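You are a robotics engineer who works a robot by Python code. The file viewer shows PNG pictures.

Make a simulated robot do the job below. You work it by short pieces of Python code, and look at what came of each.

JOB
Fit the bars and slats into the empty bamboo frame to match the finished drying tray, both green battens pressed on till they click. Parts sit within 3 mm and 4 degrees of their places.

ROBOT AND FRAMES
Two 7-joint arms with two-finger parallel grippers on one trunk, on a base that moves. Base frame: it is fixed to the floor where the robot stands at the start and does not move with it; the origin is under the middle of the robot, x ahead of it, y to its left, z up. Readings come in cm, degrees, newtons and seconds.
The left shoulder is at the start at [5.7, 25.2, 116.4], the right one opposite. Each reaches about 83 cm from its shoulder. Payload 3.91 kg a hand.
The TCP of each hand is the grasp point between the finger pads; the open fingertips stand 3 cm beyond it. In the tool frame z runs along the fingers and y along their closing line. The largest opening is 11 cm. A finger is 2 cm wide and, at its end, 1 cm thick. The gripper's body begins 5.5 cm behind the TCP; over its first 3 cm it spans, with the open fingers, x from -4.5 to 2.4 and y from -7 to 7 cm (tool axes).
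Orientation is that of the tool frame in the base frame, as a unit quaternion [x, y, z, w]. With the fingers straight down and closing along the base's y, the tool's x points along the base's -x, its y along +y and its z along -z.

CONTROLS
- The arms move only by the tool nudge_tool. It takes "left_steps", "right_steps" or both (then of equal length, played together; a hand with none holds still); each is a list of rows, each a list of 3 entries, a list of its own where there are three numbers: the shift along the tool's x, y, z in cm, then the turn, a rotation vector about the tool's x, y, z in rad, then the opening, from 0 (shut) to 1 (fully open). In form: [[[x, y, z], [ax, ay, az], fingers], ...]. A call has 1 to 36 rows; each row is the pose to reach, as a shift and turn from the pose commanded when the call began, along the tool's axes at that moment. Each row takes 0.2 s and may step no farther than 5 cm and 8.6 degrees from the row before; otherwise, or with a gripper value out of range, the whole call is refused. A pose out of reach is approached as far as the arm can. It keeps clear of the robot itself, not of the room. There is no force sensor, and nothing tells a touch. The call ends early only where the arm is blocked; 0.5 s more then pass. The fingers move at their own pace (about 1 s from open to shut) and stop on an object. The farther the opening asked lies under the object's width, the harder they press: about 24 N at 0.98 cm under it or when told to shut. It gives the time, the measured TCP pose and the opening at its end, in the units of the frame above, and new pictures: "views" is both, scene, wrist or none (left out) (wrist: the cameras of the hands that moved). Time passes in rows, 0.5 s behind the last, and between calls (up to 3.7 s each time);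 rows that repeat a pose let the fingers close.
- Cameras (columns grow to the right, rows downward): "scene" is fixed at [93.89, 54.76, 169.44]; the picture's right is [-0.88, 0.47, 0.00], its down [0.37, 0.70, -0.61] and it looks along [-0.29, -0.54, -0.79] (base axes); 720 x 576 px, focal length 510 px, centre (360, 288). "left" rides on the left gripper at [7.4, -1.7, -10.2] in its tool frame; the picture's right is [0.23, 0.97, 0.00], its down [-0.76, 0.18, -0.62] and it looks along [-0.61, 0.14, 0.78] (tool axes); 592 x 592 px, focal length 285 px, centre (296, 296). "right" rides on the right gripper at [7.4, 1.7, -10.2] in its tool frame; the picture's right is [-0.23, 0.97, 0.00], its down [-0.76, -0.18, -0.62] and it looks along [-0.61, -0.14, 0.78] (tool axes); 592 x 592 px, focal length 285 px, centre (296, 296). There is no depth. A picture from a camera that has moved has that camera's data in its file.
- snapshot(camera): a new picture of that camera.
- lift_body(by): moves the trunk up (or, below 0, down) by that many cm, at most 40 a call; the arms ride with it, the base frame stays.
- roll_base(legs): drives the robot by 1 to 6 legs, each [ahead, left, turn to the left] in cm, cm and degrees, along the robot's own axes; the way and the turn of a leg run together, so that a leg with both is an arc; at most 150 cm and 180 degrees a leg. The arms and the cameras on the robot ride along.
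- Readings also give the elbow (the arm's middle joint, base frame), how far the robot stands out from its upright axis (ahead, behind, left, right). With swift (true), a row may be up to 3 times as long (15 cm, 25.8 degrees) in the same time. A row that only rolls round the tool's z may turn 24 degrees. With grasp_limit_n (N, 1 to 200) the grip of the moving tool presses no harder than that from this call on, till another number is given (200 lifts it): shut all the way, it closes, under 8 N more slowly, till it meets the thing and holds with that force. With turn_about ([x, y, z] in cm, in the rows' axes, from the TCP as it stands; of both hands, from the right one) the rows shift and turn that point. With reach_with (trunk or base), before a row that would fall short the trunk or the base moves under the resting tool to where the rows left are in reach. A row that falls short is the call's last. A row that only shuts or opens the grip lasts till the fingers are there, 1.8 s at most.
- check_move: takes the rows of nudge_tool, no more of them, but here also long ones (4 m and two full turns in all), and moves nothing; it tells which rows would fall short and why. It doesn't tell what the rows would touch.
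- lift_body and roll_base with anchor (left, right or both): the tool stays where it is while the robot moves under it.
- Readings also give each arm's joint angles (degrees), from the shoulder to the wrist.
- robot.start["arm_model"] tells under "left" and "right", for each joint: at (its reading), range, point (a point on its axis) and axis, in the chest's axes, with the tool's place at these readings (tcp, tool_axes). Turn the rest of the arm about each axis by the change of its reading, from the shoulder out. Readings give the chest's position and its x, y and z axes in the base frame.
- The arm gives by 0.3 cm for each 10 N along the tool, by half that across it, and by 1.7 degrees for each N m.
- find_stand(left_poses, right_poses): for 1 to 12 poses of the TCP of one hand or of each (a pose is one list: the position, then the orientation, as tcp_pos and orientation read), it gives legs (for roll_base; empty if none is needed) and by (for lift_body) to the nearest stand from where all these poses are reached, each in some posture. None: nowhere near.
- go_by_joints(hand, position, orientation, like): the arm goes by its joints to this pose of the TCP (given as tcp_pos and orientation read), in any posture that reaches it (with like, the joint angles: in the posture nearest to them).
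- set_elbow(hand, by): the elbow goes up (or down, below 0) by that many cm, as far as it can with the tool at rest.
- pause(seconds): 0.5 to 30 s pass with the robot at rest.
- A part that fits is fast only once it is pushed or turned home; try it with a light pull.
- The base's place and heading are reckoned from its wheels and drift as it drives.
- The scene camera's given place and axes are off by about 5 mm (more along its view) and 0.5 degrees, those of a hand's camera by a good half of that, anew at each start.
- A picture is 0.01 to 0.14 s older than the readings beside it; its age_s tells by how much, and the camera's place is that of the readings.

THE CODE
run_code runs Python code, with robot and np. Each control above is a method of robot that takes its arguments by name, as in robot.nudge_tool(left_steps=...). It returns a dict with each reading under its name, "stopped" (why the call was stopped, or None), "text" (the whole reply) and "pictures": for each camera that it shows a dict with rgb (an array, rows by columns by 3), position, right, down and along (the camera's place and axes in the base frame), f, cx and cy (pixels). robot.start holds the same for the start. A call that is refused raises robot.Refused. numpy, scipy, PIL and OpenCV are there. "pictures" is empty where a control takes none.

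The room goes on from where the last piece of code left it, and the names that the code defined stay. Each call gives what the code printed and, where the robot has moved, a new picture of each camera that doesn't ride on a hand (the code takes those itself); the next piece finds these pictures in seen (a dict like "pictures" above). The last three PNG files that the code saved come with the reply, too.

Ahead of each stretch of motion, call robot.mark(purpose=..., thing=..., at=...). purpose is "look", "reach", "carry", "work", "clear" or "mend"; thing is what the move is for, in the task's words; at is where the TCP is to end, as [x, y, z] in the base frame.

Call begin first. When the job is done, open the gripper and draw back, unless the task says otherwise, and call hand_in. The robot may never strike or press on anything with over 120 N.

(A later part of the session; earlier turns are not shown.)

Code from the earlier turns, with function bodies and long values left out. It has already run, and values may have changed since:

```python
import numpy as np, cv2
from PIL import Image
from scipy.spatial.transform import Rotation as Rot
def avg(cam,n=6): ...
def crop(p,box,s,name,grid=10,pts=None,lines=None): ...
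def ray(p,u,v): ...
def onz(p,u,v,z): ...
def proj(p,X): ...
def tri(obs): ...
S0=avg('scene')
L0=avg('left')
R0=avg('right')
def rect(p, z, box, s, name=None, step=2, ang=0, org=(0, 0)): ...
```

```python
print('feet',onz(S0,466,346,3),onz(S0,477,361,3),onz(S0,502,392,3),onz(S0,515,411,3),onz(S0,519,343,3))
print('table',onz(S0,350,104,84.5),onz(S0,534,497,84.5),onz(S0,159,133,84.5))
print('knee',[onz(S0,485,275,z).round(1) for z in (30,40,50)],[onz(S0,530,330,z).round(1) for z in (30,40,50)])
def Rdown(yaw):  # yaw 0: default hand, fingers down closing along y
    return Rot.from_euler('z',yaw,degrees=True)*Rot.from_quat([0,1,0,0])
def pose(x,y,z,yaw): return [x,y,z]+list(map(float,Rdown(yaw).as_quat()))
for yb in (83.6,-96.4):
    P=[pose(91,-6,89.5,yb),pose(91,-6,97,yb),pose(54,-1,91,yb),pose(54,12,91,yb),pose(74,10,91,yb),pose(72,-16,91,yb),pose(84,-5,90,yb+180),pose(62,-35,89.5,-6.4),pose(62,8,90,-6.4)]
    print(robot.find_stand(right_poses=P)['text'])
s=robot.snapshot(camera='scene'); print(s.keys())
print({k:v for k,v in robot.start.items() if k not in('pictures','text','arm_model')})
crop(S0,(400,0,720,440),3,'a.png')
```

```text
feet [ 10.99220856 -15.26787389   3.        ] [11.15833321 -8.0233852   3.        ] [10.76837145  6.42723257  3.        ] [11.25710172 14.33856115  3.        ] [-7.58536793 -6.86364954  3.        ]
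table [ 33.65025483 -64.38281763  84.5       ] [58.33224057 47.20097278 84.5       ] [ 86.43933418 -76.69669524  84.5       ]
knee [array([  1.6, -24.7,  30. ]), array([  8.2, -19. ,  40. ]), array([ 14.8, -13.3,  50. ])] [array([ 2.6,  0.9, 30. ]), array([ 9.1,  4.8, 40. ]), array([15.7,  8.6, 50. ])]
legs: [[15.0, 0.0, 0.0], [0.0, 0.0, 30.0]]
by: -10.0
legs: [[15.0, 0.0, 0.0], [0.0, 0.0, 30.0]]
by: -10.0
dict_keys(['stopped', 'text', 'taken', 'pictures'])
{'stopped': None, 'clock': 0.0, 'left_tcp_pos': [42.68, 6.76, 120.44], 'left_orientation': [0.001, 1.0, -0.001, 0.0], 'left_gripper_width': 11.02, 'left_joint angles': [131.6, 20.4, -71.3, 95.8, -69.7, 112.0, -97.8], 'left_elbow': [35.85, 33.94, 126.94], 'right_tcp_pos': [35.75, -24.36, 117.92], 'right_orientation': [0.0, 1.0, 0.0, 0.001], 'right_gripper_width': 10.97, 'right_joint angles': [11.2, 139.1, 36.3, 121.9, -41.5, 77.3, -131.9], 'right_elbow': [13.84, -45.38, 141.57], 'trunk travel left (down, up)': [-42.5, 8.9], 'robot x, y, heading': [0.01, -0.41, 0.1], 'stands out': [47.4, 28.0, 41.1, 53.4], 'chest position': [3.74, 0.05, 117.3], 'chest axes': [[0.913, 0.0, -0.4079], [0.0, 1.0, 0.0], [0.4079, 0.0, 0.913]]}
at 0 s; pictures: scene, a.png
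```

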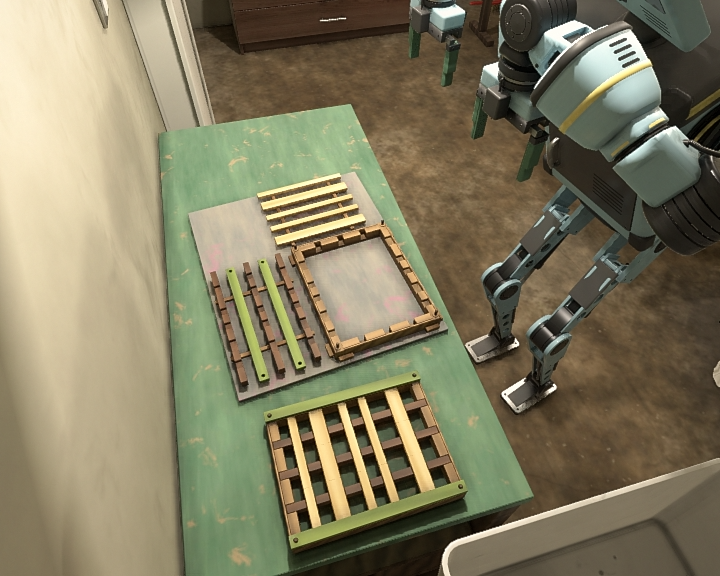

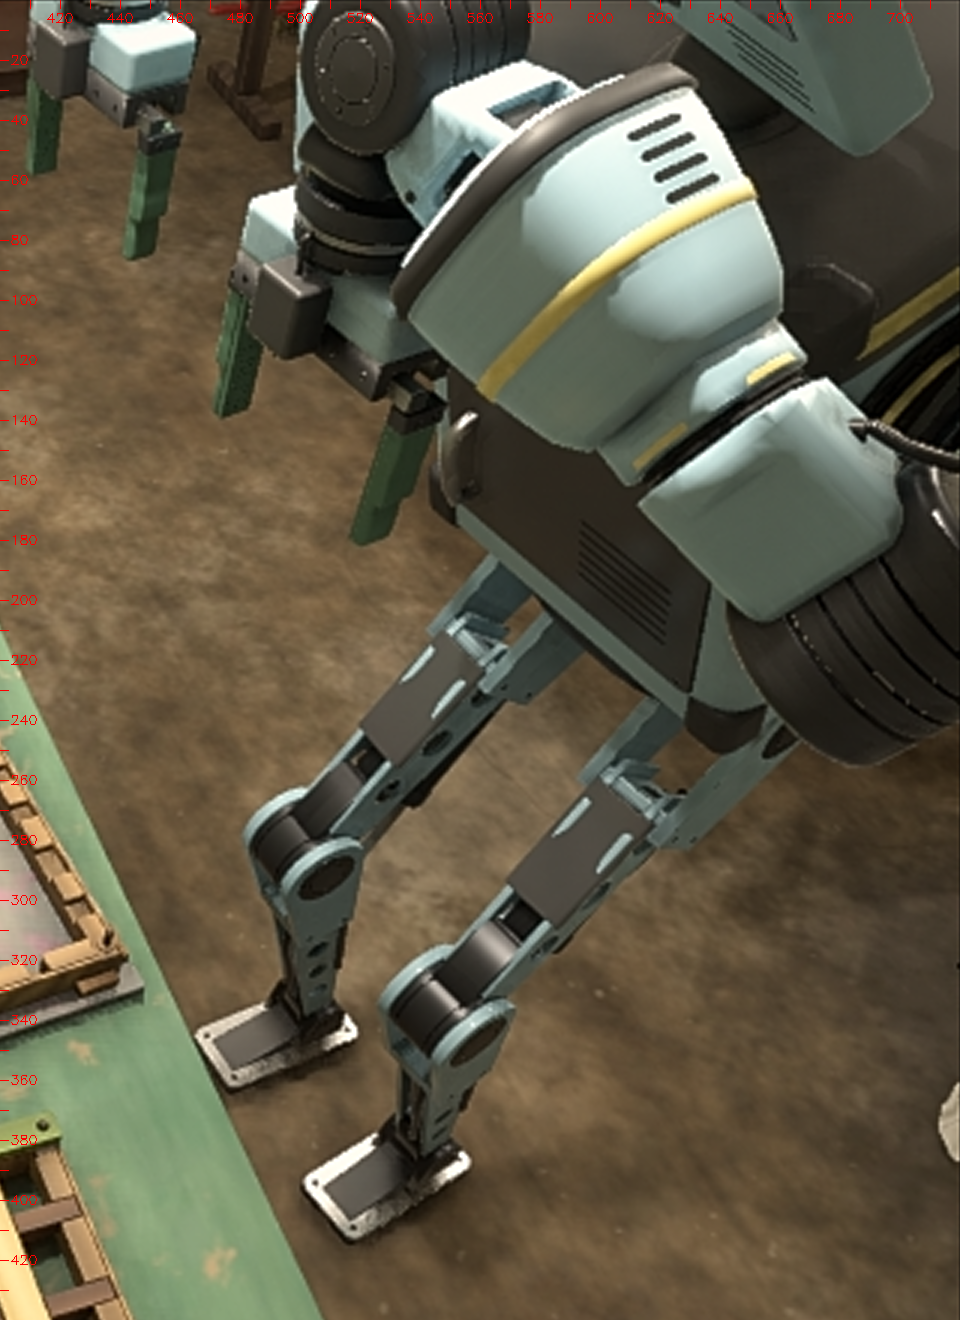

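```python
from scipy.optimize import least_squares
AM=robot.start['arm_model']
def fk(hand,q):
    m=AM[hand]; R=np.eye(3); t=np.zeros(3); pts=[]
    for i in range(7):
        a=np.array(m['axis'][i]);a/=np.linalg.norm(a);p=np.array(m['point'][i])
        pts.append(R@p+t)
        Ri=Rot.from_rotvec(a*np.radians(q[i]-m['at'][i])).as_matrix()
        t=t+R@(p-Ri@p); R=R@Ri
    return R@np.array(m['tcp'])+t, R@np.array(m['tool_axes']).T, pts
CH=np.array(robot.start['chest axes']).T; CP=np.array(robot.start['chest position'])
p,R,pts=fk('right',AM['right']['at']); print(CP+CH@p,CH@R,CP+CH@pts[3])
def ik(hand,pos,Rm,stand,q0,wm=0.02):
    Rb=Rot.from_euler('z',stand[2],degrees=True).as_matrix()
    C=Rb@CH; c=Rb@CP+np.array([stand[0],stand[1],0])
    pl=C.T@(np.array(pos)-c); Rl=C.T@Rm
    rg=np.array(AM[hand]['range']); mid=rg.mean(1); half=(rg[:,1]-rg[:,0])/2
    def f(q):
        p,R,_=fk(hand,q)
        return np.r_[p-pl,30*Rot.from_matrix(R@Rl.T).as_rotvec(),wm*5*((q-mid)/half)**3]
    s=least_squares(f,np.clip(q0,rg[:,0]+.1,rg[:,1]-.1),bounds=(rg[:,0],rg[:,1]),max_nfev=60)
    _,_,pts=fk(hand,s.x)
    return s.x,np.linalg.norm(s.fun[:6]),(c+C@pts[3])
tests=[(91,-6,89.5,83.6),(91,-6,89.5,-96.4),(84,-5,90,83.6),(84,-5,90,-96.4),(59,-1,91,83.6),(59,-1,91,-96.4),(54,-1,91,83.6),(54,-1,91,-96.4),(54,12,91,-6.4),(52,-14,91,-6.4),(62,-35,89.5,-6.4),(62,8,90,-6.4)]
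for stand in [(22,0,10),(20,-3,20),(24,0,0)]:
    print(stand)
    for t in tests:
        q0=np.array(AM['right']['at']); q0[6]=np.clip(-90-0,-170,170)
        best=None
        for q6 in (-130,-40,50,140):
            q0[6]=q6
            q,e,el=ik('right',t[:3],Rdown(t[3]).as_matrix(),stand,q0)
            if best is None or e<best[1]-0.02: best=(q,e,el)
        print(t,best[0].round(),round(best[1],2),best[2].round())
```

```text
[ 35.605342 -24.27     118.046399] [[-9.9998248e-01  0.0000000e+00  3.1469000e-04]
 [ 0.0000000e+00  1.0000000e+00  0.0000000e+00]
 [-3.1469000e-04  0.0000000e+00 -9.9998248e-01]] [ 13.765732 -45.6      141.603644]
(22, 0, 10)
(91, -6, 89.5, 83.6) [-66. 147.  78.  75. -88.  71. 148.] 7.72 [ 64. -34. 116.]
(91, -6, 89.5, -96.4) [-66. 147.  78.  75. -88.  71. -32.] 7.72 [ 64. -34. 116.]
(84, -5, 90, 83.6) [-66. 147.  78.  84. -89.  74. 157.] 4.52 [ 64. -34. 116.]
(84, -5, 90, -96.4) [-66. 147.  78.  84. -89.  74. -23.] 4.52 [ 64. -34. 116.]
(59, -1, 91, 83.6) [ -66.  147.   78.  126.  -97.   78. -160.] 2.6 [ 64. -34. 116.]
(59, -1, 91, -96.4) [-66. 147.  78. 126. -97.  78.  20.] 2.61 [ 64. -34. 116.]
(54, -1, 91, 83.6) [ -66.  147.   77.  134.  -99.   77. -152.] 3.48 [ 64. -34. 116.]
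(54, -1, 91, -96.4) [-66. 147.  77. 134. -99.  77.  28.] 3.48 [ 64. -34. 116.]
(54, 12, 91, -6.4) [-66. 147.  80. 130. -98.  68. -66.] 14.16 [ 64. -34. 116.]
(52, -14, 91, -6.4) [ -47.  137.   52.  144. -100.   65.  -65.] 1.94 [ 60. -40. 123.]
(62, -35, 89.5, -6.4) [   2.  108.   -4.  129.  -94.   59. -121.] 0.0 [ 44. -54. 125.]
(62, 8, 90, -6.4) [-66. 147.  79. 120. -97.  70. -75.] 10.08 [ 64. -34. 116.]
(20, -3, 20)
(91, -6, 89.5, 83.6) [-66. 147.  75.  64. -84.  74. 146.] 2.96 [ 67. -29. 116.]
(91, -6, 89.5, -96.4) [-66. 147.  75.  64. -84.  74. -34.] 2.96 [ 67. -29. 116.]
(84, -5, 90, 83.6) [-63. 147.  72.  75. -83.  74. 157.] 0.0 [ 67. -29. 117.]
(84, -5, 90, -96.4) [-63. 147.  72.  75. -83.  74. -23.] 0.0 [ 67. -29. 117.]
(59, -1, 91, 83.6) [ -59.  147.   70.  124.  -95.   74. -152.] 0.0 [ 67. -29. 119.]
(59, -1, 91, -96.4) [-59. 147.  70. 124. -95.  74.  28.] 0.0 [ 67. -29. 119.]
(54, -1, 91, 83.6) [ -66.  147.   77.  132.  -99.   80. -143.] 0.71 [ 67. -29. 116.]
(54, -1, 91, -96.4) [-66. 147.  77. 132. -99.  80.  36.] 0.71 [ 67. -29. 116.]
(54, 12, 91, -6.4) [-66. 147.  80. 126. -97.  71. -60.] 10.95 [ 67. -29. 116.]
(52, -14, 91, -6.4) [-44. 133.  48. 144. -99.  64. -61.] 3.01 [ 64. -38. 124.]
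(62, -35, 89.5, -6.4) [  33.  109.  -39.  133.  -95.   56. -117.] 0.0 [ 46. -55. 126.]
(62, 8, 90, -6.4) [-66. 147.  78. 116. -96.  73. -70.] 6.33 [ 67. -29. 116.]
(24, 0, 0)
(91, -6, 89.5, 83.6) [-66. 147.  79.  86. -91.  66. 150.] 14.49 [ 59. -41. 116.]
(91, -6, 89.5, -96.4) [-66. 147.  79.  86. -91.  66. -30.] 14.49 [ 59. -41. 116.]
(84, -5, 90, 83.6) [-66. 147.  80.  94. -92.  69. 158.] 11.35 [ 59. -41. 116.]
(84, -5, 90, -96.4) [-66. 147.  80.  94. -92.  69. -22.] 11.35 [ 59. -41. 116.]
(59, -1, 91, 83.6) [ -66.  147.   79.  128.  -98.   74. -168.] 7.98 [ 59. -41. 116.]
(59, -1, 91, -96.4) [-66. 147.  79. 128. -98.  74.  12.] 7.98 [ 59. -41. 116.]
(54, -1, 91, 83.6) [ -66.  147.   78.  135.  -99.   74. -161.] 8.25 [ 59. -41. 116.]
(54, -1, 91, -96.4) [-66. 147.  78. 135. -99.  74.  19.] 8.25 [ 59. -41. 116.]
(54, 12, 91, -6.4) [-66. 147.  79. 134. -99.  64. -72.] 19.27 [ 59. -41. 116.]
(52, -14, 91, -6.4) [ -52.  146.   60.  143. -101.   68.  -65.] 0.0 [ 58. -42. 122.]
(62, -35, 89.5, -6.4) [ -26.  118.   25.  125.  -91.   57. -120.] 0.0 [ 44. -54. 125.]
(62, 8, 90, -6.4) [-66. 147.  79. 125. -98.  66. -81.] 15.84 [ 59. -41. 116.]
at 0 s; pictures: none, as the robot has not moved
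```

```python
np.set_printoptions(suppress=True,linewidth=160)
for stand in [(22,0,10),(20,-3,20),(20,-6,20),(24,0,5)]:
    print(stand)
    for t in tests+[(91,-6,98,83.6),(91,-6,98,-96.4),(64,-2,105,-96.4),(64,-2,105,-6.4)]:
        q0=np.array([110,30,-60,90,-60,100,0.])
        best=None
        for q6 in (-40,-130,50,140):
            q0[6]=q6
            q,e,el=ik('right',t[:3],Rdown(t[3]).as_matrix(),stand,q0)
            if best is None or e<best[1]-0.02: best=(q,e,el)
        print(t,best[0].round(),round(best[1],2),best[2].round())
```

```text
(22, 0, 10)
(91, -6, 89.5, 83.6) [108.  12. -94.  39. -89.  82. 134.] 0.0 [ 65. -22. 113.]
(91, -6, 89.5, -96.4) [108.  12. -94.  39. -89.  82. -46.] 0.0 [ 65. -22. 113.]
(84, -5, 90, 83.6) [111.  23. -98.  70. -90.  80. 153.] 0.0 [ 65. -29. 114.]
(84, -5, 90, -96.4) [111.  23. -98.  70. -90.  80. -27.] 0.0 [ 65. -29. 114.]
(59, -1, 91, 83.6) [ 116.   27. -105.  123.  -96.   77. -157.] 0.0 [ 65. -31. 117.]
(59, -1, 91, -96.4) [ 114.   27. -102.  123.  -97.   80.   23.] 0.0 [ 65. -31. 116.]
(54, -1, 91, 83.6) [ 117.   24. -106.  130.  -98.   77. -147.] 0.0 [ 65. -29. 117.]
(54, -1, 91, -96.4) [ 115.   24. -104.  130.  -98.   79.   33.] 0.0 [ 65. -29. 116.]
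(54, 12, 91, -6.4) [ 114.    2. -102.  108.  -93.   79.  -58.] 0.0 [ 64. -16. 116.]
(52, -14, 91, -6.4) [ 107.   51. -100.  144. -103.   85.  -69.] 1.94 [ 59. -43. 113.]
(62, -35, 89.5, -6.4) [  50.   90.  -42.  129. -100.   78. -124.] 0.0 [ 41. -56. 116.]
(62, 8, 90, -6.4) [ 113.   12. -102.  103.  -94.   78.  -72.] 0.0 [ 65. -22. 115.]
(91, -6, 98, 83.6) [117.  14. -98.  43. -83.  87. 135.] 0.0 [ 65. -23. 118.]
(91, -6, 98, -96.4) [117.  14. -97.  43. -84.  88. -45.] 0.0 [ 65. -23. 118.]
(64, -2, 105, -96.4) [131.  30. -95. 115. -76.  87.  10.] 0.0 [ 63. -33. 125.]
(64, -2, 105, -6.4) [131.  30. -95. 115. -76.  87. -80.] 0.0 [ 63. -33. 125.]
(20, -3, 20)
(91, -6, 89.5, 83.6) [108.  25. -95.  49. -89.  81. 140.] 0.0 [ 67. -25. 113.]
(91, -6, 89.5, -96.4) [108.  25. -95.  49. -89.  81. -40.] 0.0 [ 67. -25. 113.]
(84, -5, 90, 83.6) [110.  34. -96.  75. -91.  81. 157.] 0.0 [ 67. -30. 114.]
(84, -5, 90, -96.4) [110.  34. -97.  75. -91.  81. -23.] 0.0 [ 67. -30. 114.]
(59, -1, 91, 83.6) [ 115.   34. -104.  124.  -97.   79. -153.] 0.0 [ 67. -30. 116.]
(59, -1, 91, -96.4) [ 113.   35. -101.  124.  -97.   81.   27.] 0.0 [ 67. -30. 115.]
(54, -1, 91, 83.6) [ 116.   31. -105.  132.  -98.   78. -142.] 0.0 [ 67. -28. 117.]
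(54, -1, 91, -96.4) [ 114.   31. -103.  132.  -99.   80.   37.] 0.0 [ 67. -28. 116.]
(54, 12, 91, -6.4) [ 115.    9. -102.  108.  -93.   79.  -54.] 0.0 [ 66. -16. 116.]
(52, -14, 91, -6.4) [ 103.   56.  -96.  144. -103.   87.  -65.] 3.01 [ 62. -42. 112.]
(62, -35, 89.5, -6.4) [  46.  105.  -48.  133.  -97.   62. -118.] 0.0 [ 44. -56. 123.]
(62, 8, 90, -6.4) [ 113.   20. -102.  105.  -94.   79.  -68.] 0.0 [ 67. -22. 115.]
(91, -6, 98, 83.6) [118.  27. -99.  52. -83.  87. 141.] 0.0 [ 67. -26. 118.]
(91, -6, 98, -96.4) [118.  27. -97.  52. -84.  87. -39.] 0.0 [ 67. -26. 118.]
(64, -2, 105, -96.4) [130.  39. -95. 117. -76.  89.  14.] 0.0 [ 65. -33. 124.]
(64, -2, 105, -6.4) [130.  39. -95. 117. -77.  89. -76.] 0.0 [ 65. -33. 124.]
(20, -6, 20)
(91, -6, 89.5, 83.6) [108.  20. -94.  43. -89.  82. 140.] 0.0 [ 67. -25. 113.]
(91, -6, 89.5, -96.4) [108.  20. -94.  43. -89.  82. -40.] 0.0 [ 67. -25. 113.]
(84, -5, 90, 83.6) [110.  29. -97.  71. -91.  81. 158.] 0.0 [ 67. -30. 114.]
(84, -5, 90, -96.4) [110.  29. -97.  71. -90.  81. -22.] 0.0 [ 67. -30. 114.]
(59, -1, 91, 83.6) [ 116.   29. -104.  120.  -95.   78. -152.] 0.0 [ 67. -30. 117.]
(59, -1, 91, -96.4) [ 114.   29. -102.  120.  -96.   80.   28.] 0.0 [ 67. -30. 116.]
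(54, -1, 91, 83.6) [ 116.   25. -105.  127.  -97.   78. -142.] 0.0 [ 67. -28. 117.]
(54, -1, 91, -96.4) [ 114.   26. -103.  127.  -98.   79.   38.] 0.0 [ 67. -28. 116.]
(54, 12, 91, -6.4) [ 114.    5. -101.  102.  -92.   79.  -56.] 0.0 [ 65. -16. 116.]
(52, -14, 91, -6.4) [ 108.   49. -101.  144. -103.   85.  -58.] 1.64 [ 64. -42. 113.]
(62, -35, 89.5, -6.4) [  37.  101.  -36.  135.  -99.   66. -111.] 0.0 [ 46. -58. 121.]
(62, 8, 90, -6.4) [ 113.   15. -101.   99.  -93.   79.  -69.] 0.0 [ 67. -22. 115.]
(91, -6, 98, 83.6) [118.  21. -98.  47. -83.  87. 141.] 0.0 [ 67. -26. 118.]
(91, -6, 98, -96.4) [117.  21. -97.  47. -84.  88. -39.] 0.0 [ 67. -26. 118.]
(64, -2, 105, -96.4) [130.  33. -96. 113. -76.  88.  15.] 0.0 [ 66. -33. 125.]
(64, -2, 105, -6.4) [130.  33. -96. 113. -76.  88. -75.] 0.0 [ 66. -33. 124.]
(24, 0, 5)
(91, -6, 89.5, 83.6) [108.   5. -94.  37. -90.  82. 133.] 0.0 [ 65. -22. 113.]
(91, -6, 89.5, -96.4) [108.   5. -94.  37. -90.  82. -47.] 0.0 [ 65. -22. 113.]
(84, -5, 90, 83.6) [111.  17. -98.  68. -90.  80. 153.] 0.0 [ 65. -29. 114.]
(84, -5, 90, -96.4) [111.  17. -98.  68. -90.  80. -27.] 0.0 [ 65. -29. 114.]
(59, -1, 91, 83.6) [ 117.   20. -105.  121.  -95.   77. -157.] 0.0 [ 65. -30. 117.]
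(59, -1, 91, -96.4) [ 115.   21. -103.  121.  -96.   79.   23.] 0.0 [ 65. -31. 116.]
(54, -1, 91, 83.6) [ 117.   17. -106.  129.  -97.   76. -147.] 0.0 [ 65. -29. 118.]
(54, -1, 91, -96.4) [ 115.   18. -104.  129.  -98.   79.   33.] 0.0 [ 65. -29. 116.]
(54, 12, 91, -6.4) [ 114.   -4. -101.  106.  -93.   80.  -58.] 0.0 [ 64. -17. 116.]
(52, -14, 91, -6.4) [ 110.   44. -103.  144. -103.   84.  -67.] 1.57 [ 59. -43. 114.]
(62, -35, 89.5, -6.4) [  83.   84.  -74.  129. -102.   81. -123.] 0.0 [ 41. -57. 114.]
(62, 8, 90, -6.4) [ 113.    6. -102.  102.  -94.   79.  -72.] 0.0 [ 65. -22. 115.]
(91, -6, 98, 83.6) [117.   7. -98.  41. -83.  88. 135.] 0.0 [ 65. -23. 118.]
(91, -6, 98, -96.4) [117.   7. -97.  41. -83.  88. -45.] 0.0 [ 65. -23. 118.]
(64, -2, 105, -96.4) [131.  24. -95. 114. -75.  86.  10.] 0.0 [ 63. -33. 125.]
(64, -2, 105, -6.4) [131.  24. -95. 114. -75.  86. -80.] 0.0 [ 63. -33. 125.]
at 0 s; pictures: none, as the robot has not moved
```

```python
def rd(r,h='right'):
    return np.array(r[h+'_tcp_pos'],float),Rot.from_quat(r[h+'_orientation'])
def ease(n): 
    t=np.arange(1,n+1)/n; return 0.5*(t*t*(3-2*t))+0.5*t
rows=[[[float(9.7*s),float(23*s),0.0],[0,0,0],1.0] for s in ease(7)]
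print(robot.check_move(left_steps=rows)['text'])
robot.mark(purpose='clear',thing='left hand out of the work area',at=[33,29.8,120.4])
r=robot.nudge_tool(left_steps=rows); print(r['stopped'],r['left_tcp_pos'],r['left_elbow'])
robot.mark(purpose='reach',thing='bars and frame on the table',at=[61.4,-17.8,118])
r=robot.roll_base(legs=[[22,-2,10]]); print(r['text'])
R1=avg('right'); S1=avg('scene')
print({k:v for k,v in R1.items() if k!='rgb'})
crop(R1,(0,0,592,400),2.5,'a.png',grid=20)
```

```text
every row is in reach
None [33.15, 29.52, 120.28] [19.82, 53.95, 125.67]
clock: 7.8
left_tcp_pos: [46.87, 33.83, 120.35]
left_orientation: [-0.074, 0.997, 0.0, -0.001]
left_gripper_width: 11.02
left_joint angles: [144.1, 64.5, -78.8, 122.7, -55.9, 113.5, -113.1]
left_elbow: [30.46, 55.73, 125.59]
right_tcp_pos: [57.51, -19.05, 117.88]
right_orientation: [-0.074, 0.997, 0.0, -0.001]
right_gripper_width: 10.97
right_joint angles: [11.0, 139.1, 36.2, 122.0, -41.6, 77.1, -131.9]
right_elbow: [38.9, -43.63, 141.38]
trunk travel left (down, up): [-42.6, 8.8]
robot x, y, heading: [18.43, 0.02, 8.6]
stands out: [40.9, 28.0, 60.9, 53.4]
chest position: [22.35, 0.25, 117.39]
chest axes: [[0.9041, 0.1348, -0.4055], [-0.1474, 0.9891, 0.0], [0.4011, 0.0598, 0.9141]]
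stopped in leg 1: the robot was blocked (the scanner: something stands in the base's way); the commanded pose is now the measured one
{'position': array([ 49.93, -18.64, 128.27]), 'right': array([0.0822, 0.9966, 0.0002]), 'down': array([ 0.7783, -0.0644,  0.6245]), 'along': array([ 0.6225, -0.0512, -0.781 ]), 'f': 285.1, 'cx': 296.0, 'cy': 296.0, 'age_s': 0.03}
at 8 s; pictures: scene, a.png
```

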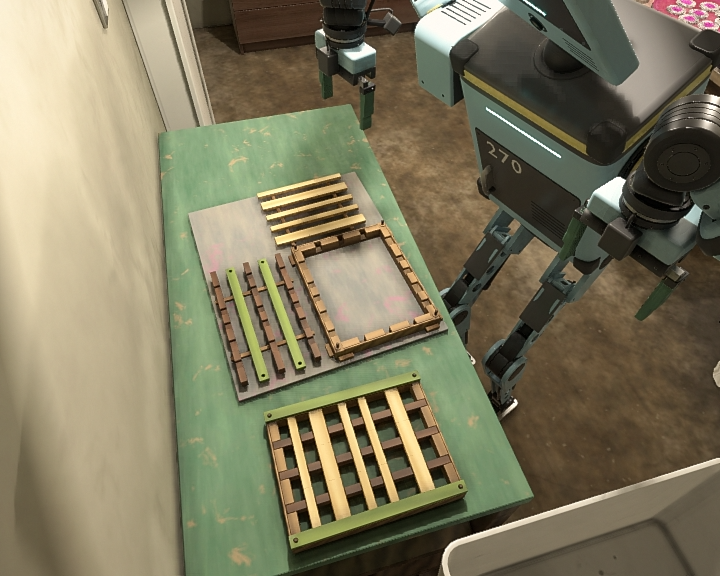

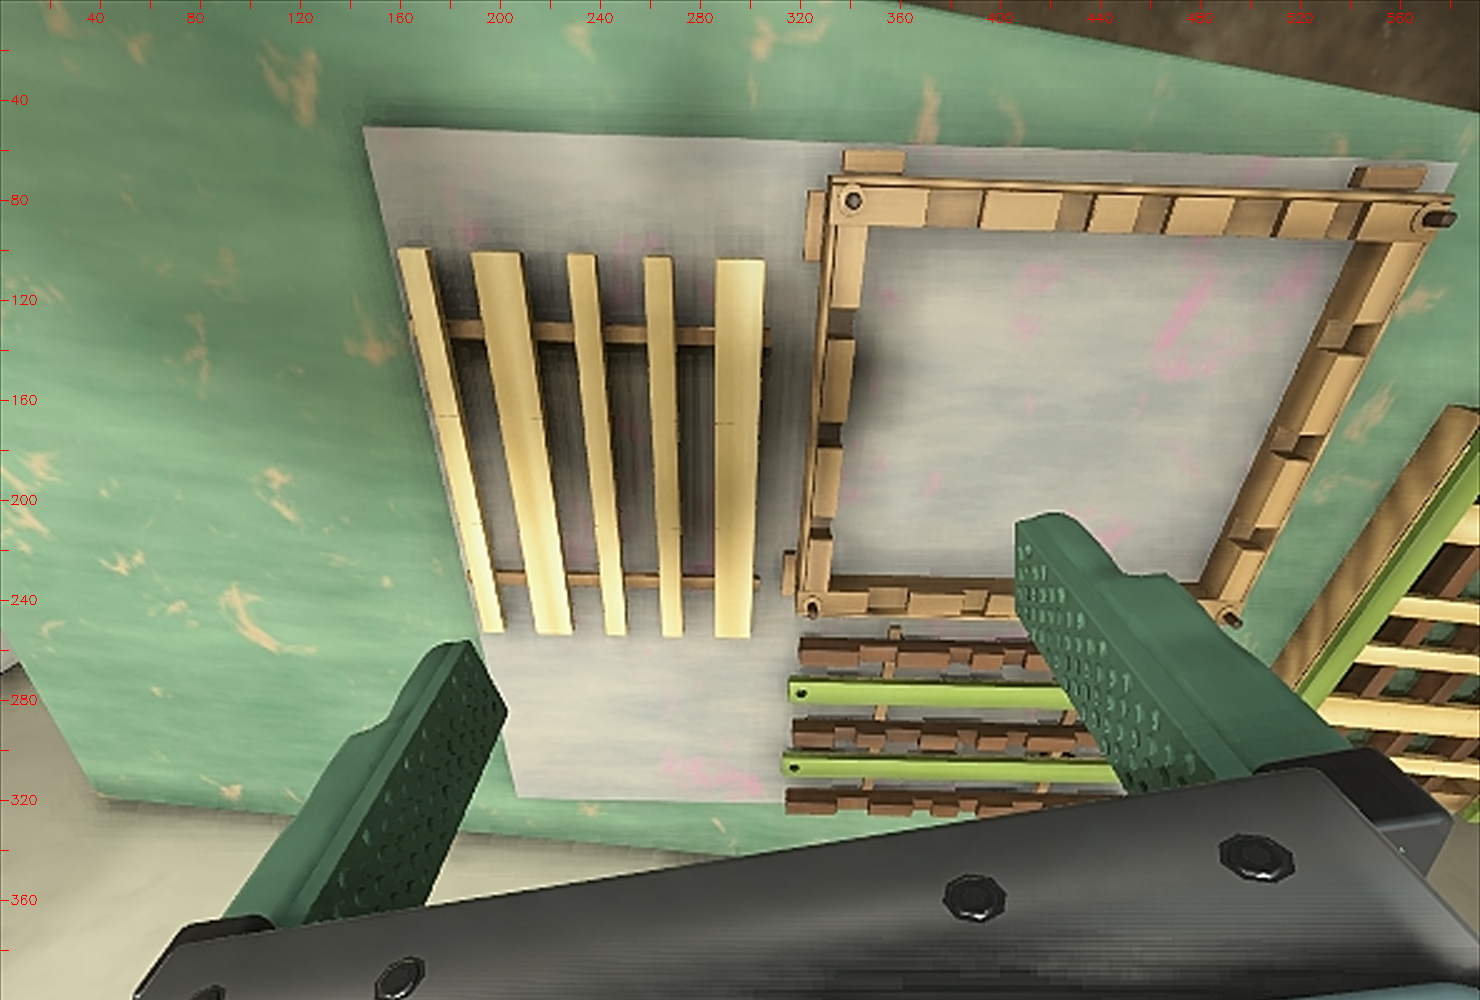

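```python
for P in ([pose(91,-6,89.5,-96.4),pose(91,-6,95,-96.4)],[pose(87.5,-5,89.5,-96.4),pose(87.5,-5,95,-96.4)],[pose(84,-5,89.5,-96.4),pose(59,-1,90,83.6),pose(54,12,91,-6.4),pose(52,-14,91,-6.4),pose(62,-35,89.5,-6.4),pose(62,8,90,-6.4)]):
    print(robot.find_stand(right_poses=P)['text'])
stand=(18.43,0.02,8.6)
for t in tests+[(87.5,-5,89.5,-96.4),(65,4,108,-96.4)]:
    q0=np.array([110,30,-60,90,-60,100,0.])
    best=None
    for q6 in (-40,-130,50,140):
        q0[6]=q6
        q,e,el=ik('right',t[:3],Rdown(t[3]).as_matrix(),stand,q0)
        if best is None or e<best[1]-0.02: best=(q,e,el)
    print(t,best[0].round(),round(best[1],2),best[2].round())
crop(R1,(300,50,592,340),5,'a.png',grid=10)
crop(R1,(140,40,340,270),6,'b.png',grid=10)
```

```text
legs: [[0.0, 7.5, 0.0], [0.0, 0.0, 30.0]]
by: -10.0
legs: [[0.0, 7.5, 0.0], [0.0, 0.0, 30.0]]
by: 0.0
legs: []
by: 0.0
(91, -6, 89.5, 83.6) [107.  -2. -86.  11. -96.  82. 118.] 1.71 [ 60. -15. 112.]
(91, -6, 89.5, -96.4) [107.  -2. -88.  11. -94.  82. -62.] 1.72 [ 60. -15. 112.]
(84, -5, 90, 83.6) [110.  15. -97.  53. -89.  81. 143.] 0.0 [ 61. -25. 114.]
(84, -5, 90, -96.4) [110.  15. -96.  53. -89.  81. -37.] 0.0 [ 61. -25. 114.]
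(59, -1, 91, 83.6) [ 116.   26. -104.  115.  -94.   78. -165.] 0.0 [ 60. -31. 117.]
(59, -1, 91, -96.4) [ 114.   26. -102.  115.  -95.   79.   15.] 0.0 [ 60. -31. 116.]
(54, -1, 91, 83.6) [ 117.   24. -105.  124.  -96.   77. -155.] 0.0 [ 61. -30. 117.]
(54, -1, 91, -96.4) [ 115.   25. -103.  124.  -97.   79.   24.] 0.0 [ 60. -31. 116.]
(54, 12, 91, -6.4) [ 114.    3. -101.  102.  -92.   79.  -66.] 0.0 [ 60. -18. 116.]
(52, -14, 91, -6.4) [ 109.   52. -100.  141. -103.   84.  -74.] 0.0 [ 54. -45. 114.]
(62, -35, 89.5, -6.4) [  87.   82.  -76.  121. -100.   81. -126.] 0.0 [ 39. -55. 114.]
(62, 8, 90, -6.4) [ 113.   11. -101.   95.  -92.   79.  -80.] 0.0 [ 61. -22. 115.]
(87.5, -5, 89.5, -96.4) [108.   6. -93.  31. -90.  83. -50.] 0.0 [ 61. -20. 113.]
(65, 4, 108, -96.4) [133.  17. -96.  95. -72.  88.   1.] 0.0 [ 59. -26. 127.]
at 8 s; pictures: scene, a.png, b.png
```

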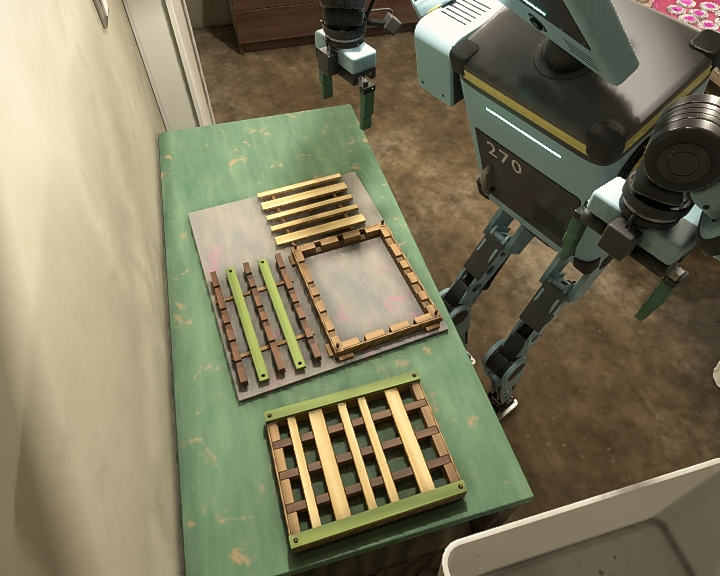

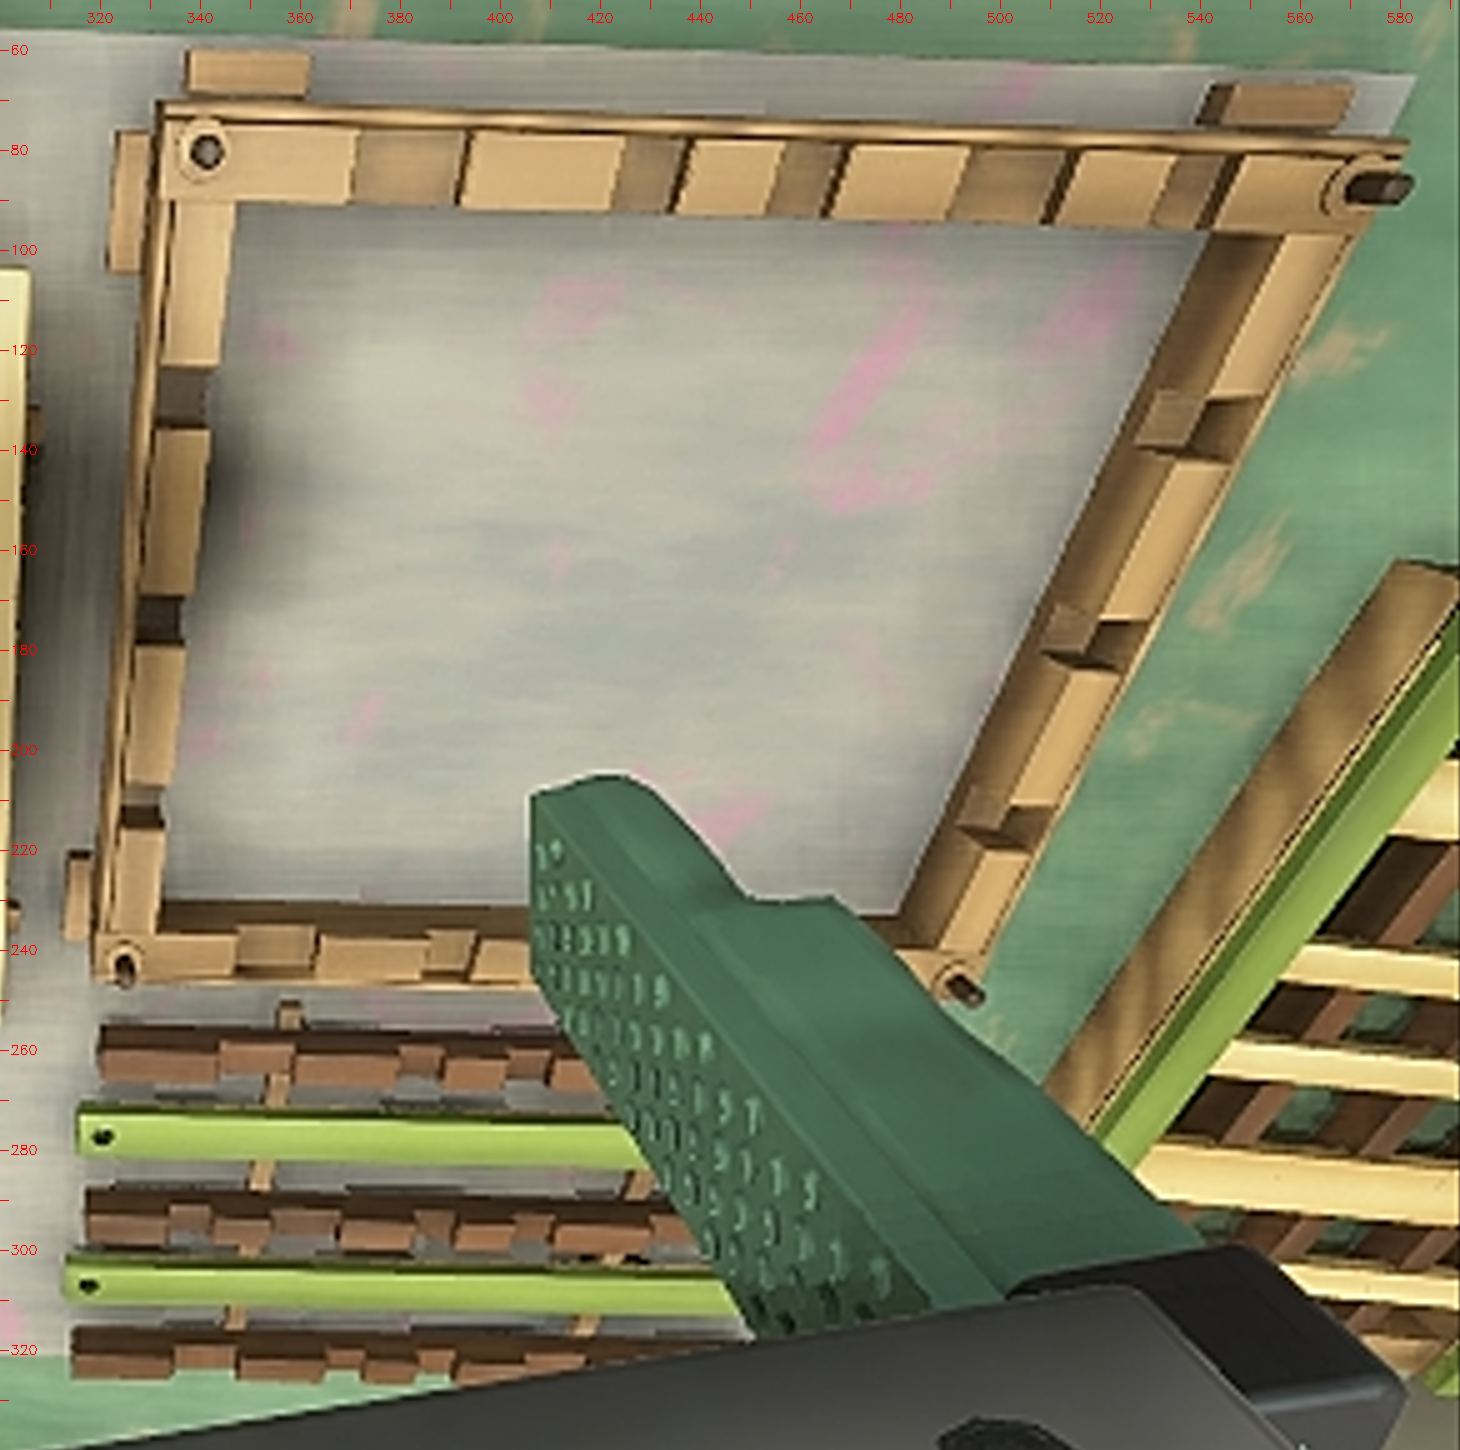

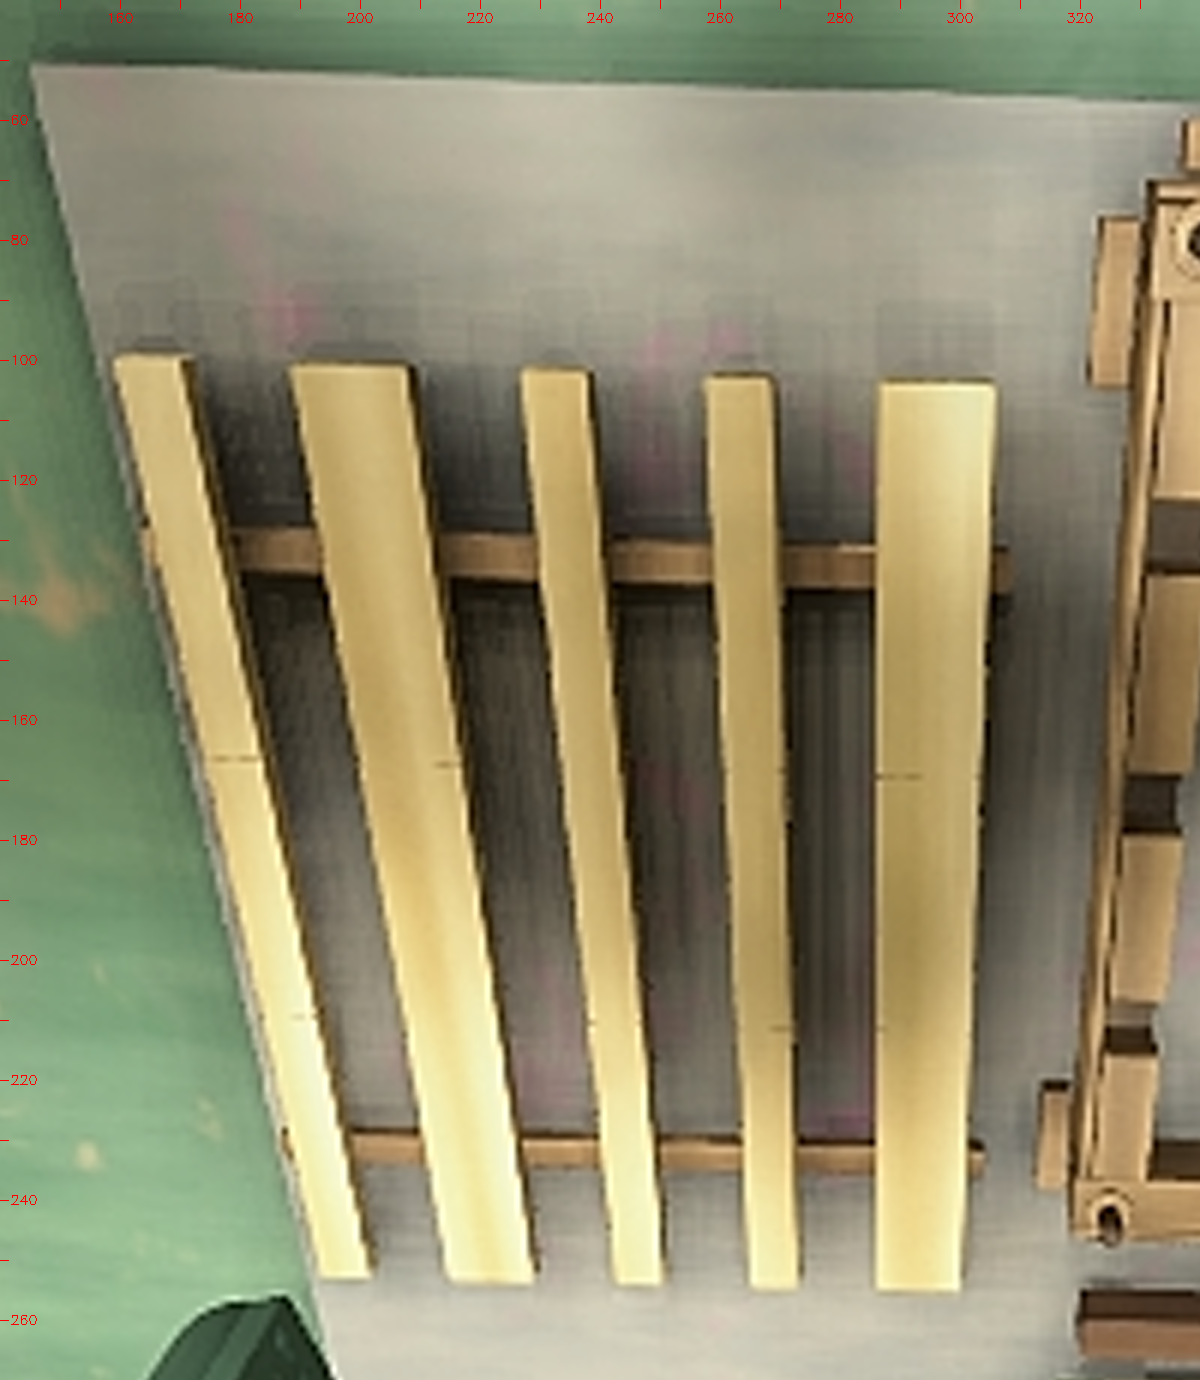

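```python
print(tri([(S0,382.5,220.7),(R1,341.5,80.5)]))
print(tri([(S0,436.3,310.3),(R1,580,87)]))
print(tri([(S0,295.3,245.5),(R1,325,245)]))
print(tri([(S0,337.7,344),(R1,494.5,249)]))
print(tri([(S0,230.5,271),(R1,317.7,307)]))
print(tri([(S0,355,172),(R1,145.3,51)]),tri([(R0,244.5,231),(R1,145.3,51)]))
print(tri([(R0,388.5,239),(R1,341.5,80.5)]),tri([(R0,575,219),(R1,580,87)]))
print(onz(R1,314.7,323,87),onz(R1,405,324,87))
cur=r
def rel(p0,R0_,p,R):
    return [list(map(float,R0_.inv().apply(np.array(p)-p0))),list(map(float,(R0_.inv()*R).as_rotvec()))]
p0,Rr=rd(r)
for t in [(90.5,-6,89.5),(89.5,-6,89.5),(88.5,-6,89.5),(87,-5,89.5)]:
    print(t,robot.check_move(right_steps=[rel(p0,Rr,t,Rdown(-96.4))+[1.0]])['text'])
```

```text
(array([ 51.50997795, -13.86695191,  89.52011644]), [array([0.6, 0. ]), array([-0.6,  1.4])])
(array([54.30513217, 12.05674411, 89.6473138 ]), [array([ 1.2, -0.2]), array([-2.3,  2.4])])
(array([ 71.44945933, -16.06338615,  89.48327624]), [array([0.8, 0.3]), array([-0.7,  1. ])])
(array([74.31785828,  9.90055244, 89.51244414]), [array([1.3, 0.2]), array([-1.2,  1.2])])
(array([ 85.68537245, -17.57397981,  87.43958621]), [array([0.9, 0.6]), array([-0.7,  0.9])])
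(array([ 47.05654503, -35.62467011,  85.52576019]), [array([0.2, 0.1]), array([-0.1,  0.5])]) (array([ 46.93402046, -35.84093968,  84.57485538]), [array([-0.6,  0.4]), array([ 1. , -0.3])])
(array([ 51.40402561, -13.5794205 ,  88.67134314]), [array([-0.8,  0.2]), array([ 1. , -0.3])]) (array([54.19485541, 12.99420306, 88.74618227]), [array([-0.7,  0. ]), array([ 0.8, -0.1])])
[ 90.0425289  -18.17866559  87.        ] [91.81790749 -0.08676676 87.        ]
(90.5, -6, 89.5) right hand would fall short: row 1 (row 1: joint 2 at its end (1 is at the shoulder); short by 17.4 cm and 40.0 degrees; the last pose is in reach with the trunk moved by -5.0 cm; with reach_with the robot looks for a place from which the rows are in reach)
(89.5, -6, 89.5) right hand would fall short: row 1 (row 1: joint 1, 2 at its end (1 is at the shoulder); short by 16.5 cm and 38.0 degrees; the last pose is in reach with the trunk moved by -5.0 cm; with reach_with the robot looks for a place from which the rows are in reach)
(88.5, -6, 89.5) right hand would fall short: row 1 (row 1: joint 2 at its end (1 is at the shoulder); short by 15.7 cm and 37.0 degrees; another posture of the arm reaches the last pose; with reach_with the robot looks for a place from which the rows are in reach)
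(87, -5, 89.5) right hand would fall short: row 1 (row 1: joint 1, 2 at its end (1 is at the shoulder); short by 15.4 cm and 37.0 degrees; another posture of the arm reaches the last pose; with reach_with the robot looks for a place from which the rows are in reach)
at 8 s; pictures: scene
```

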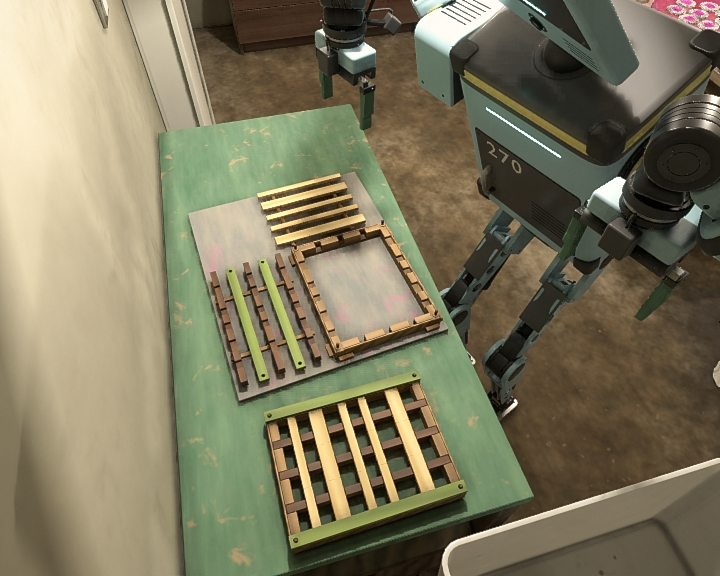

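```python
for t in [(91.5,-6,89.5),(92.5,-6,89.5),(94,-6,89.5),(96,-6,89.5),(91.5,-6,97),(92.5,-6,97)]:
    print(t,robot.check_move(right_steps=[rel(p0,Rr,t,Rdown(-96.4))+[1.0]])['text'].split('degrees;')[-1])
```

```text
(91.5, -6, 89.5)  the last pose is in reach with the trunk moved by -10.0 cm; with reach_with the robot looks for a place from which the rows are in reach)
(92.5, -6, 89.5)  the last pose is in reach with the trunk moved by -25.0 cm; with reach_with the robot looks for a place from which the rows are in reach)
(94, -6, 89.5)  no clear posture reaches the last pose from here; it does with the base 10.0 cm ahead and 0.0 to the left; with reach_with the robot looks for a place from which the rows are in reach)
(96, -6, 89.5)  no clear posture reaches the last pose from here; it does with the base 10.0 cm ahead and 0.0 to the left and the trunk moved by -15.0; with reach_with the robot looks for a place from which the rows are in reach)
(91.5, -6, 97)  no clear posture reaches the last pose from here; it does with the base 10.0 cm ahead and 0.0 to the left; it does with the tool turned by [19.0, -23.0, 0.0] degrees about the base axes; with reach_with the robot looks for a place from which the rows are in reach)
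(92.5, -6, 97)  no clear posture reaches the last pose from here; it does with the base 10.0 cm ahead and 0.0 to the left; it does with the tool turned by [19.0, -23.0, 0.0] degrees about the base axes; with reach_with the robot looks for a place from which the rows are in reach)
at 8 s; pictures: scene
```

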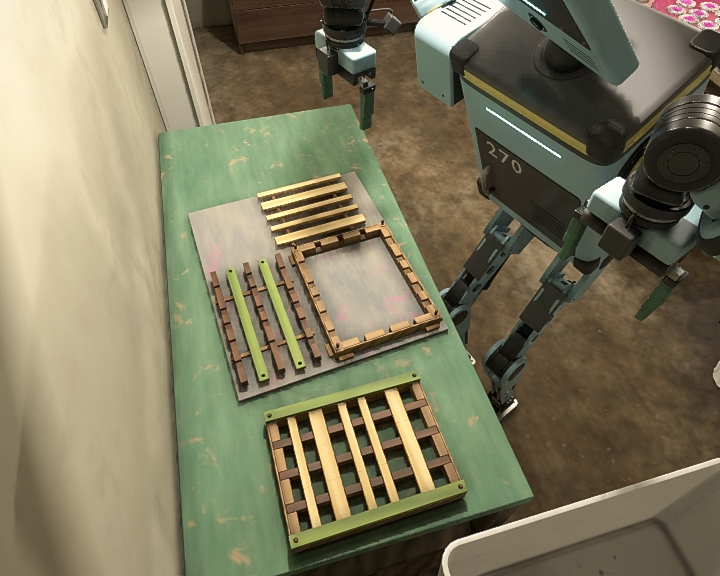

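```python
def sweep(t,stand,dz=0):
    Rb=Rot.from_euler('z',stand[2],degrees=True).as_matrix()
    C=Rb@CH; c=Rb@CP+np.array([stand[0],stand[1],dz])
    pl=C.T@(np.array(t[:3])-c); Rl=C.T@Rdown(t[3]).as_matrix()
    out=[]
    q=np.array([110,30,-100,110,-95,80,-60.])
    for ez in (130,125,120,115,110,105,100):
        def f(q):
            p,R,pts=fk('right',q)
            return np.r_[p-pl,30*Rot.from_matrix(R@Rl.T).as_rotvec(),0.1*((c+C@pts[3])[2]-ez),0.2*max(0,q[1]-89.9)]
        s=least_squares(f,q,max_nfev=80); q=s.x
        out.append((ez,q.round(),round(np.linalg.norm(s.fun),2)))
    return out
for stand in [(18.43,0,8.6),(18.43,0,15.6),(17.75,2.9,17.6)]:
    print(stand)
    for o in sweep((64,-33.5,89.5,-6.4),stand): print('  ',o)
    for t in [(91,-5,89.5,-96.4),(51.7,-12,91.5,-6.4)]:
        q,e,el=ik('right',t[:3],Rdown(t[3]).as_matrix(),stand,np.array([110,30,-100,90,-90,80,-50.])); print(t,q.round(),round(e,2))
```

```text
(18.43, 0, 8.6)
   (130, array([ 163.,   53., -172.,  118.,  -78.,   44., -126.]), np.float64(0.0))
   (125, array([ 158.,   65., -159.,  118.,  -86.,   57., -124.]), np.float64(0.0))
   (120, array([ 143.,   73., -138.,  118.,  -92.,   68., -124.]), np.float64(0.0))
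   (115, array([ 108.,   78.,  -97.,  118.,  -98.,   79., -125.]), np.float64(0.0))
   (110, array([  67.,   75.,  -52.,  118., -103.,   88., -126.]), np.float64(0.0))
   (105, array([  48.,   68.,  -27.,  118., -108.,   98., -129.]), np.float64(0.0))
   (100, array([  40.,   58.,  -13.,  118., -115.,  108., -133.]), np.float64(0.0))
(91, -5, 89.5, -96.4) [107.  -3. -87.  11. -95.  82. -61.] 1.96
(51.7, -12, 91.5, -6.4) [ 111.   47. -101.  140. -101.   83.  -71.] 0.0
(18.43, 0, 15.6)
   (130, array([ 180.,   60., -190.,  123.,  -83.,   45., -124.]), np.float64(0.0))
   (125, array([ 184.,   72., -187.,  123.,  -90.,   57., -123.]), np.float64(0.0))
   (120, array([ 188.,   82., -184.,  123.,  -94.,   68., -124.]), np.float64(0.0))
   (115, array([  -2.,   89.,   11.,  123.,  -99.,   79., -125.]), np.float64(0.0))
   (110, array([  11.,   79.,    5.,  123., -103.,   89., -127.]), np.float64(0.0))
   (105, array([  15.,   70.,    7.,  123., -108.,   98., -130.]), np.float64(0.0))
   (100, array([  18.,   60.,   10.,  123., -114.,  108., -134.]), np.float64(0.0))
(91, -5, 89.5, -96.4) [107.  13. -92.  29. -90.  83. -52.] 0.0
(51.7, -12, 91.5, -6.4) [ 108.   55.  -98.  144. -102.   85.  -68.] 0.98
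(17.75, 2.9, 17.6)
   (130, array([  80.,   96.,  -73.,  120.,  -96.,   74., -130.]), np.float64(1.74))
   (125, array([  86.,   95.,  -79.,  120.,  -96.,   75., -130.]), np.float64(1.41))
   (120, array([  93.,   95.,  -85.,  120.,  -97.,   75., -130.]), np.float64(1.2))
   (115, array([ 100.,   95.,  -92.,  120.,  -97.,   76., -131.]), np.float64(1.16))
   (110, array([ 107.,   95.,  -99.,  120.,  -97.,   77., -131.]), np.float64(1.31))
   (105, array([ 114.,   95., -105.,  120.,  -98.,   77., -131.]), np.float64(1.6))
   (100, array([ 121.,   96., -111.,  120.,  -98.,   78., -131.]), np.float64(1.97))
(91, -5, 89.5, -96.4) [108.  22. -93.  37. -89.  82. -51.] 0.0
(51.7, -12, 91.5, -6.4) [  99.   65.  -90.  144. -102.   88.  -77.] 2.14
at 8 s; pictures: none, as the robot has not moved
```

```python
stand=(18.43,0.02,8.6)
tgt=(72,1,105)
q,e,el=ik('right',tgt,Rdown(-96.4).as_matrix(),stand,np.array([130,20,-96,90,-75,88,0.])); print(q.round(),e,el)
robot.mark(purpose='reach',thing='nearest brown bar',at=list(tgt))
r=robot.go_by_joints(hand='right',position=list(tgt),orientation=list(map(float,Rdown(-96.4).as_quat())),like=list(map(float,q)))
print(r['text'])
cmd=[np.array(tgt,float),Rdown(-96.4)]
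R2=avg('right'); R2['rd']=r
print({k:v for k,v in R2.items() if k not in('rgb','rd')})
crop(R2,(0,0,592,400),2.7,'a.png',grid=20)
```

```text
[129.  19. -99.  85. -76.  88. -11.] 0.00015979115708641457 [ 59.98115439 -27.42369084 124.38075243]
Traceback (most recent call last):
  File "code13", line 6, in <module>
    r=robot.go_by_joints(hand='right',position=list(tgt),orientation=list(map(float,Rdown(-96.4).as_quat())),like=list(map(float,q)))
Refused: it found no way there; nothing moved
at 8 s; pictures: scene
```

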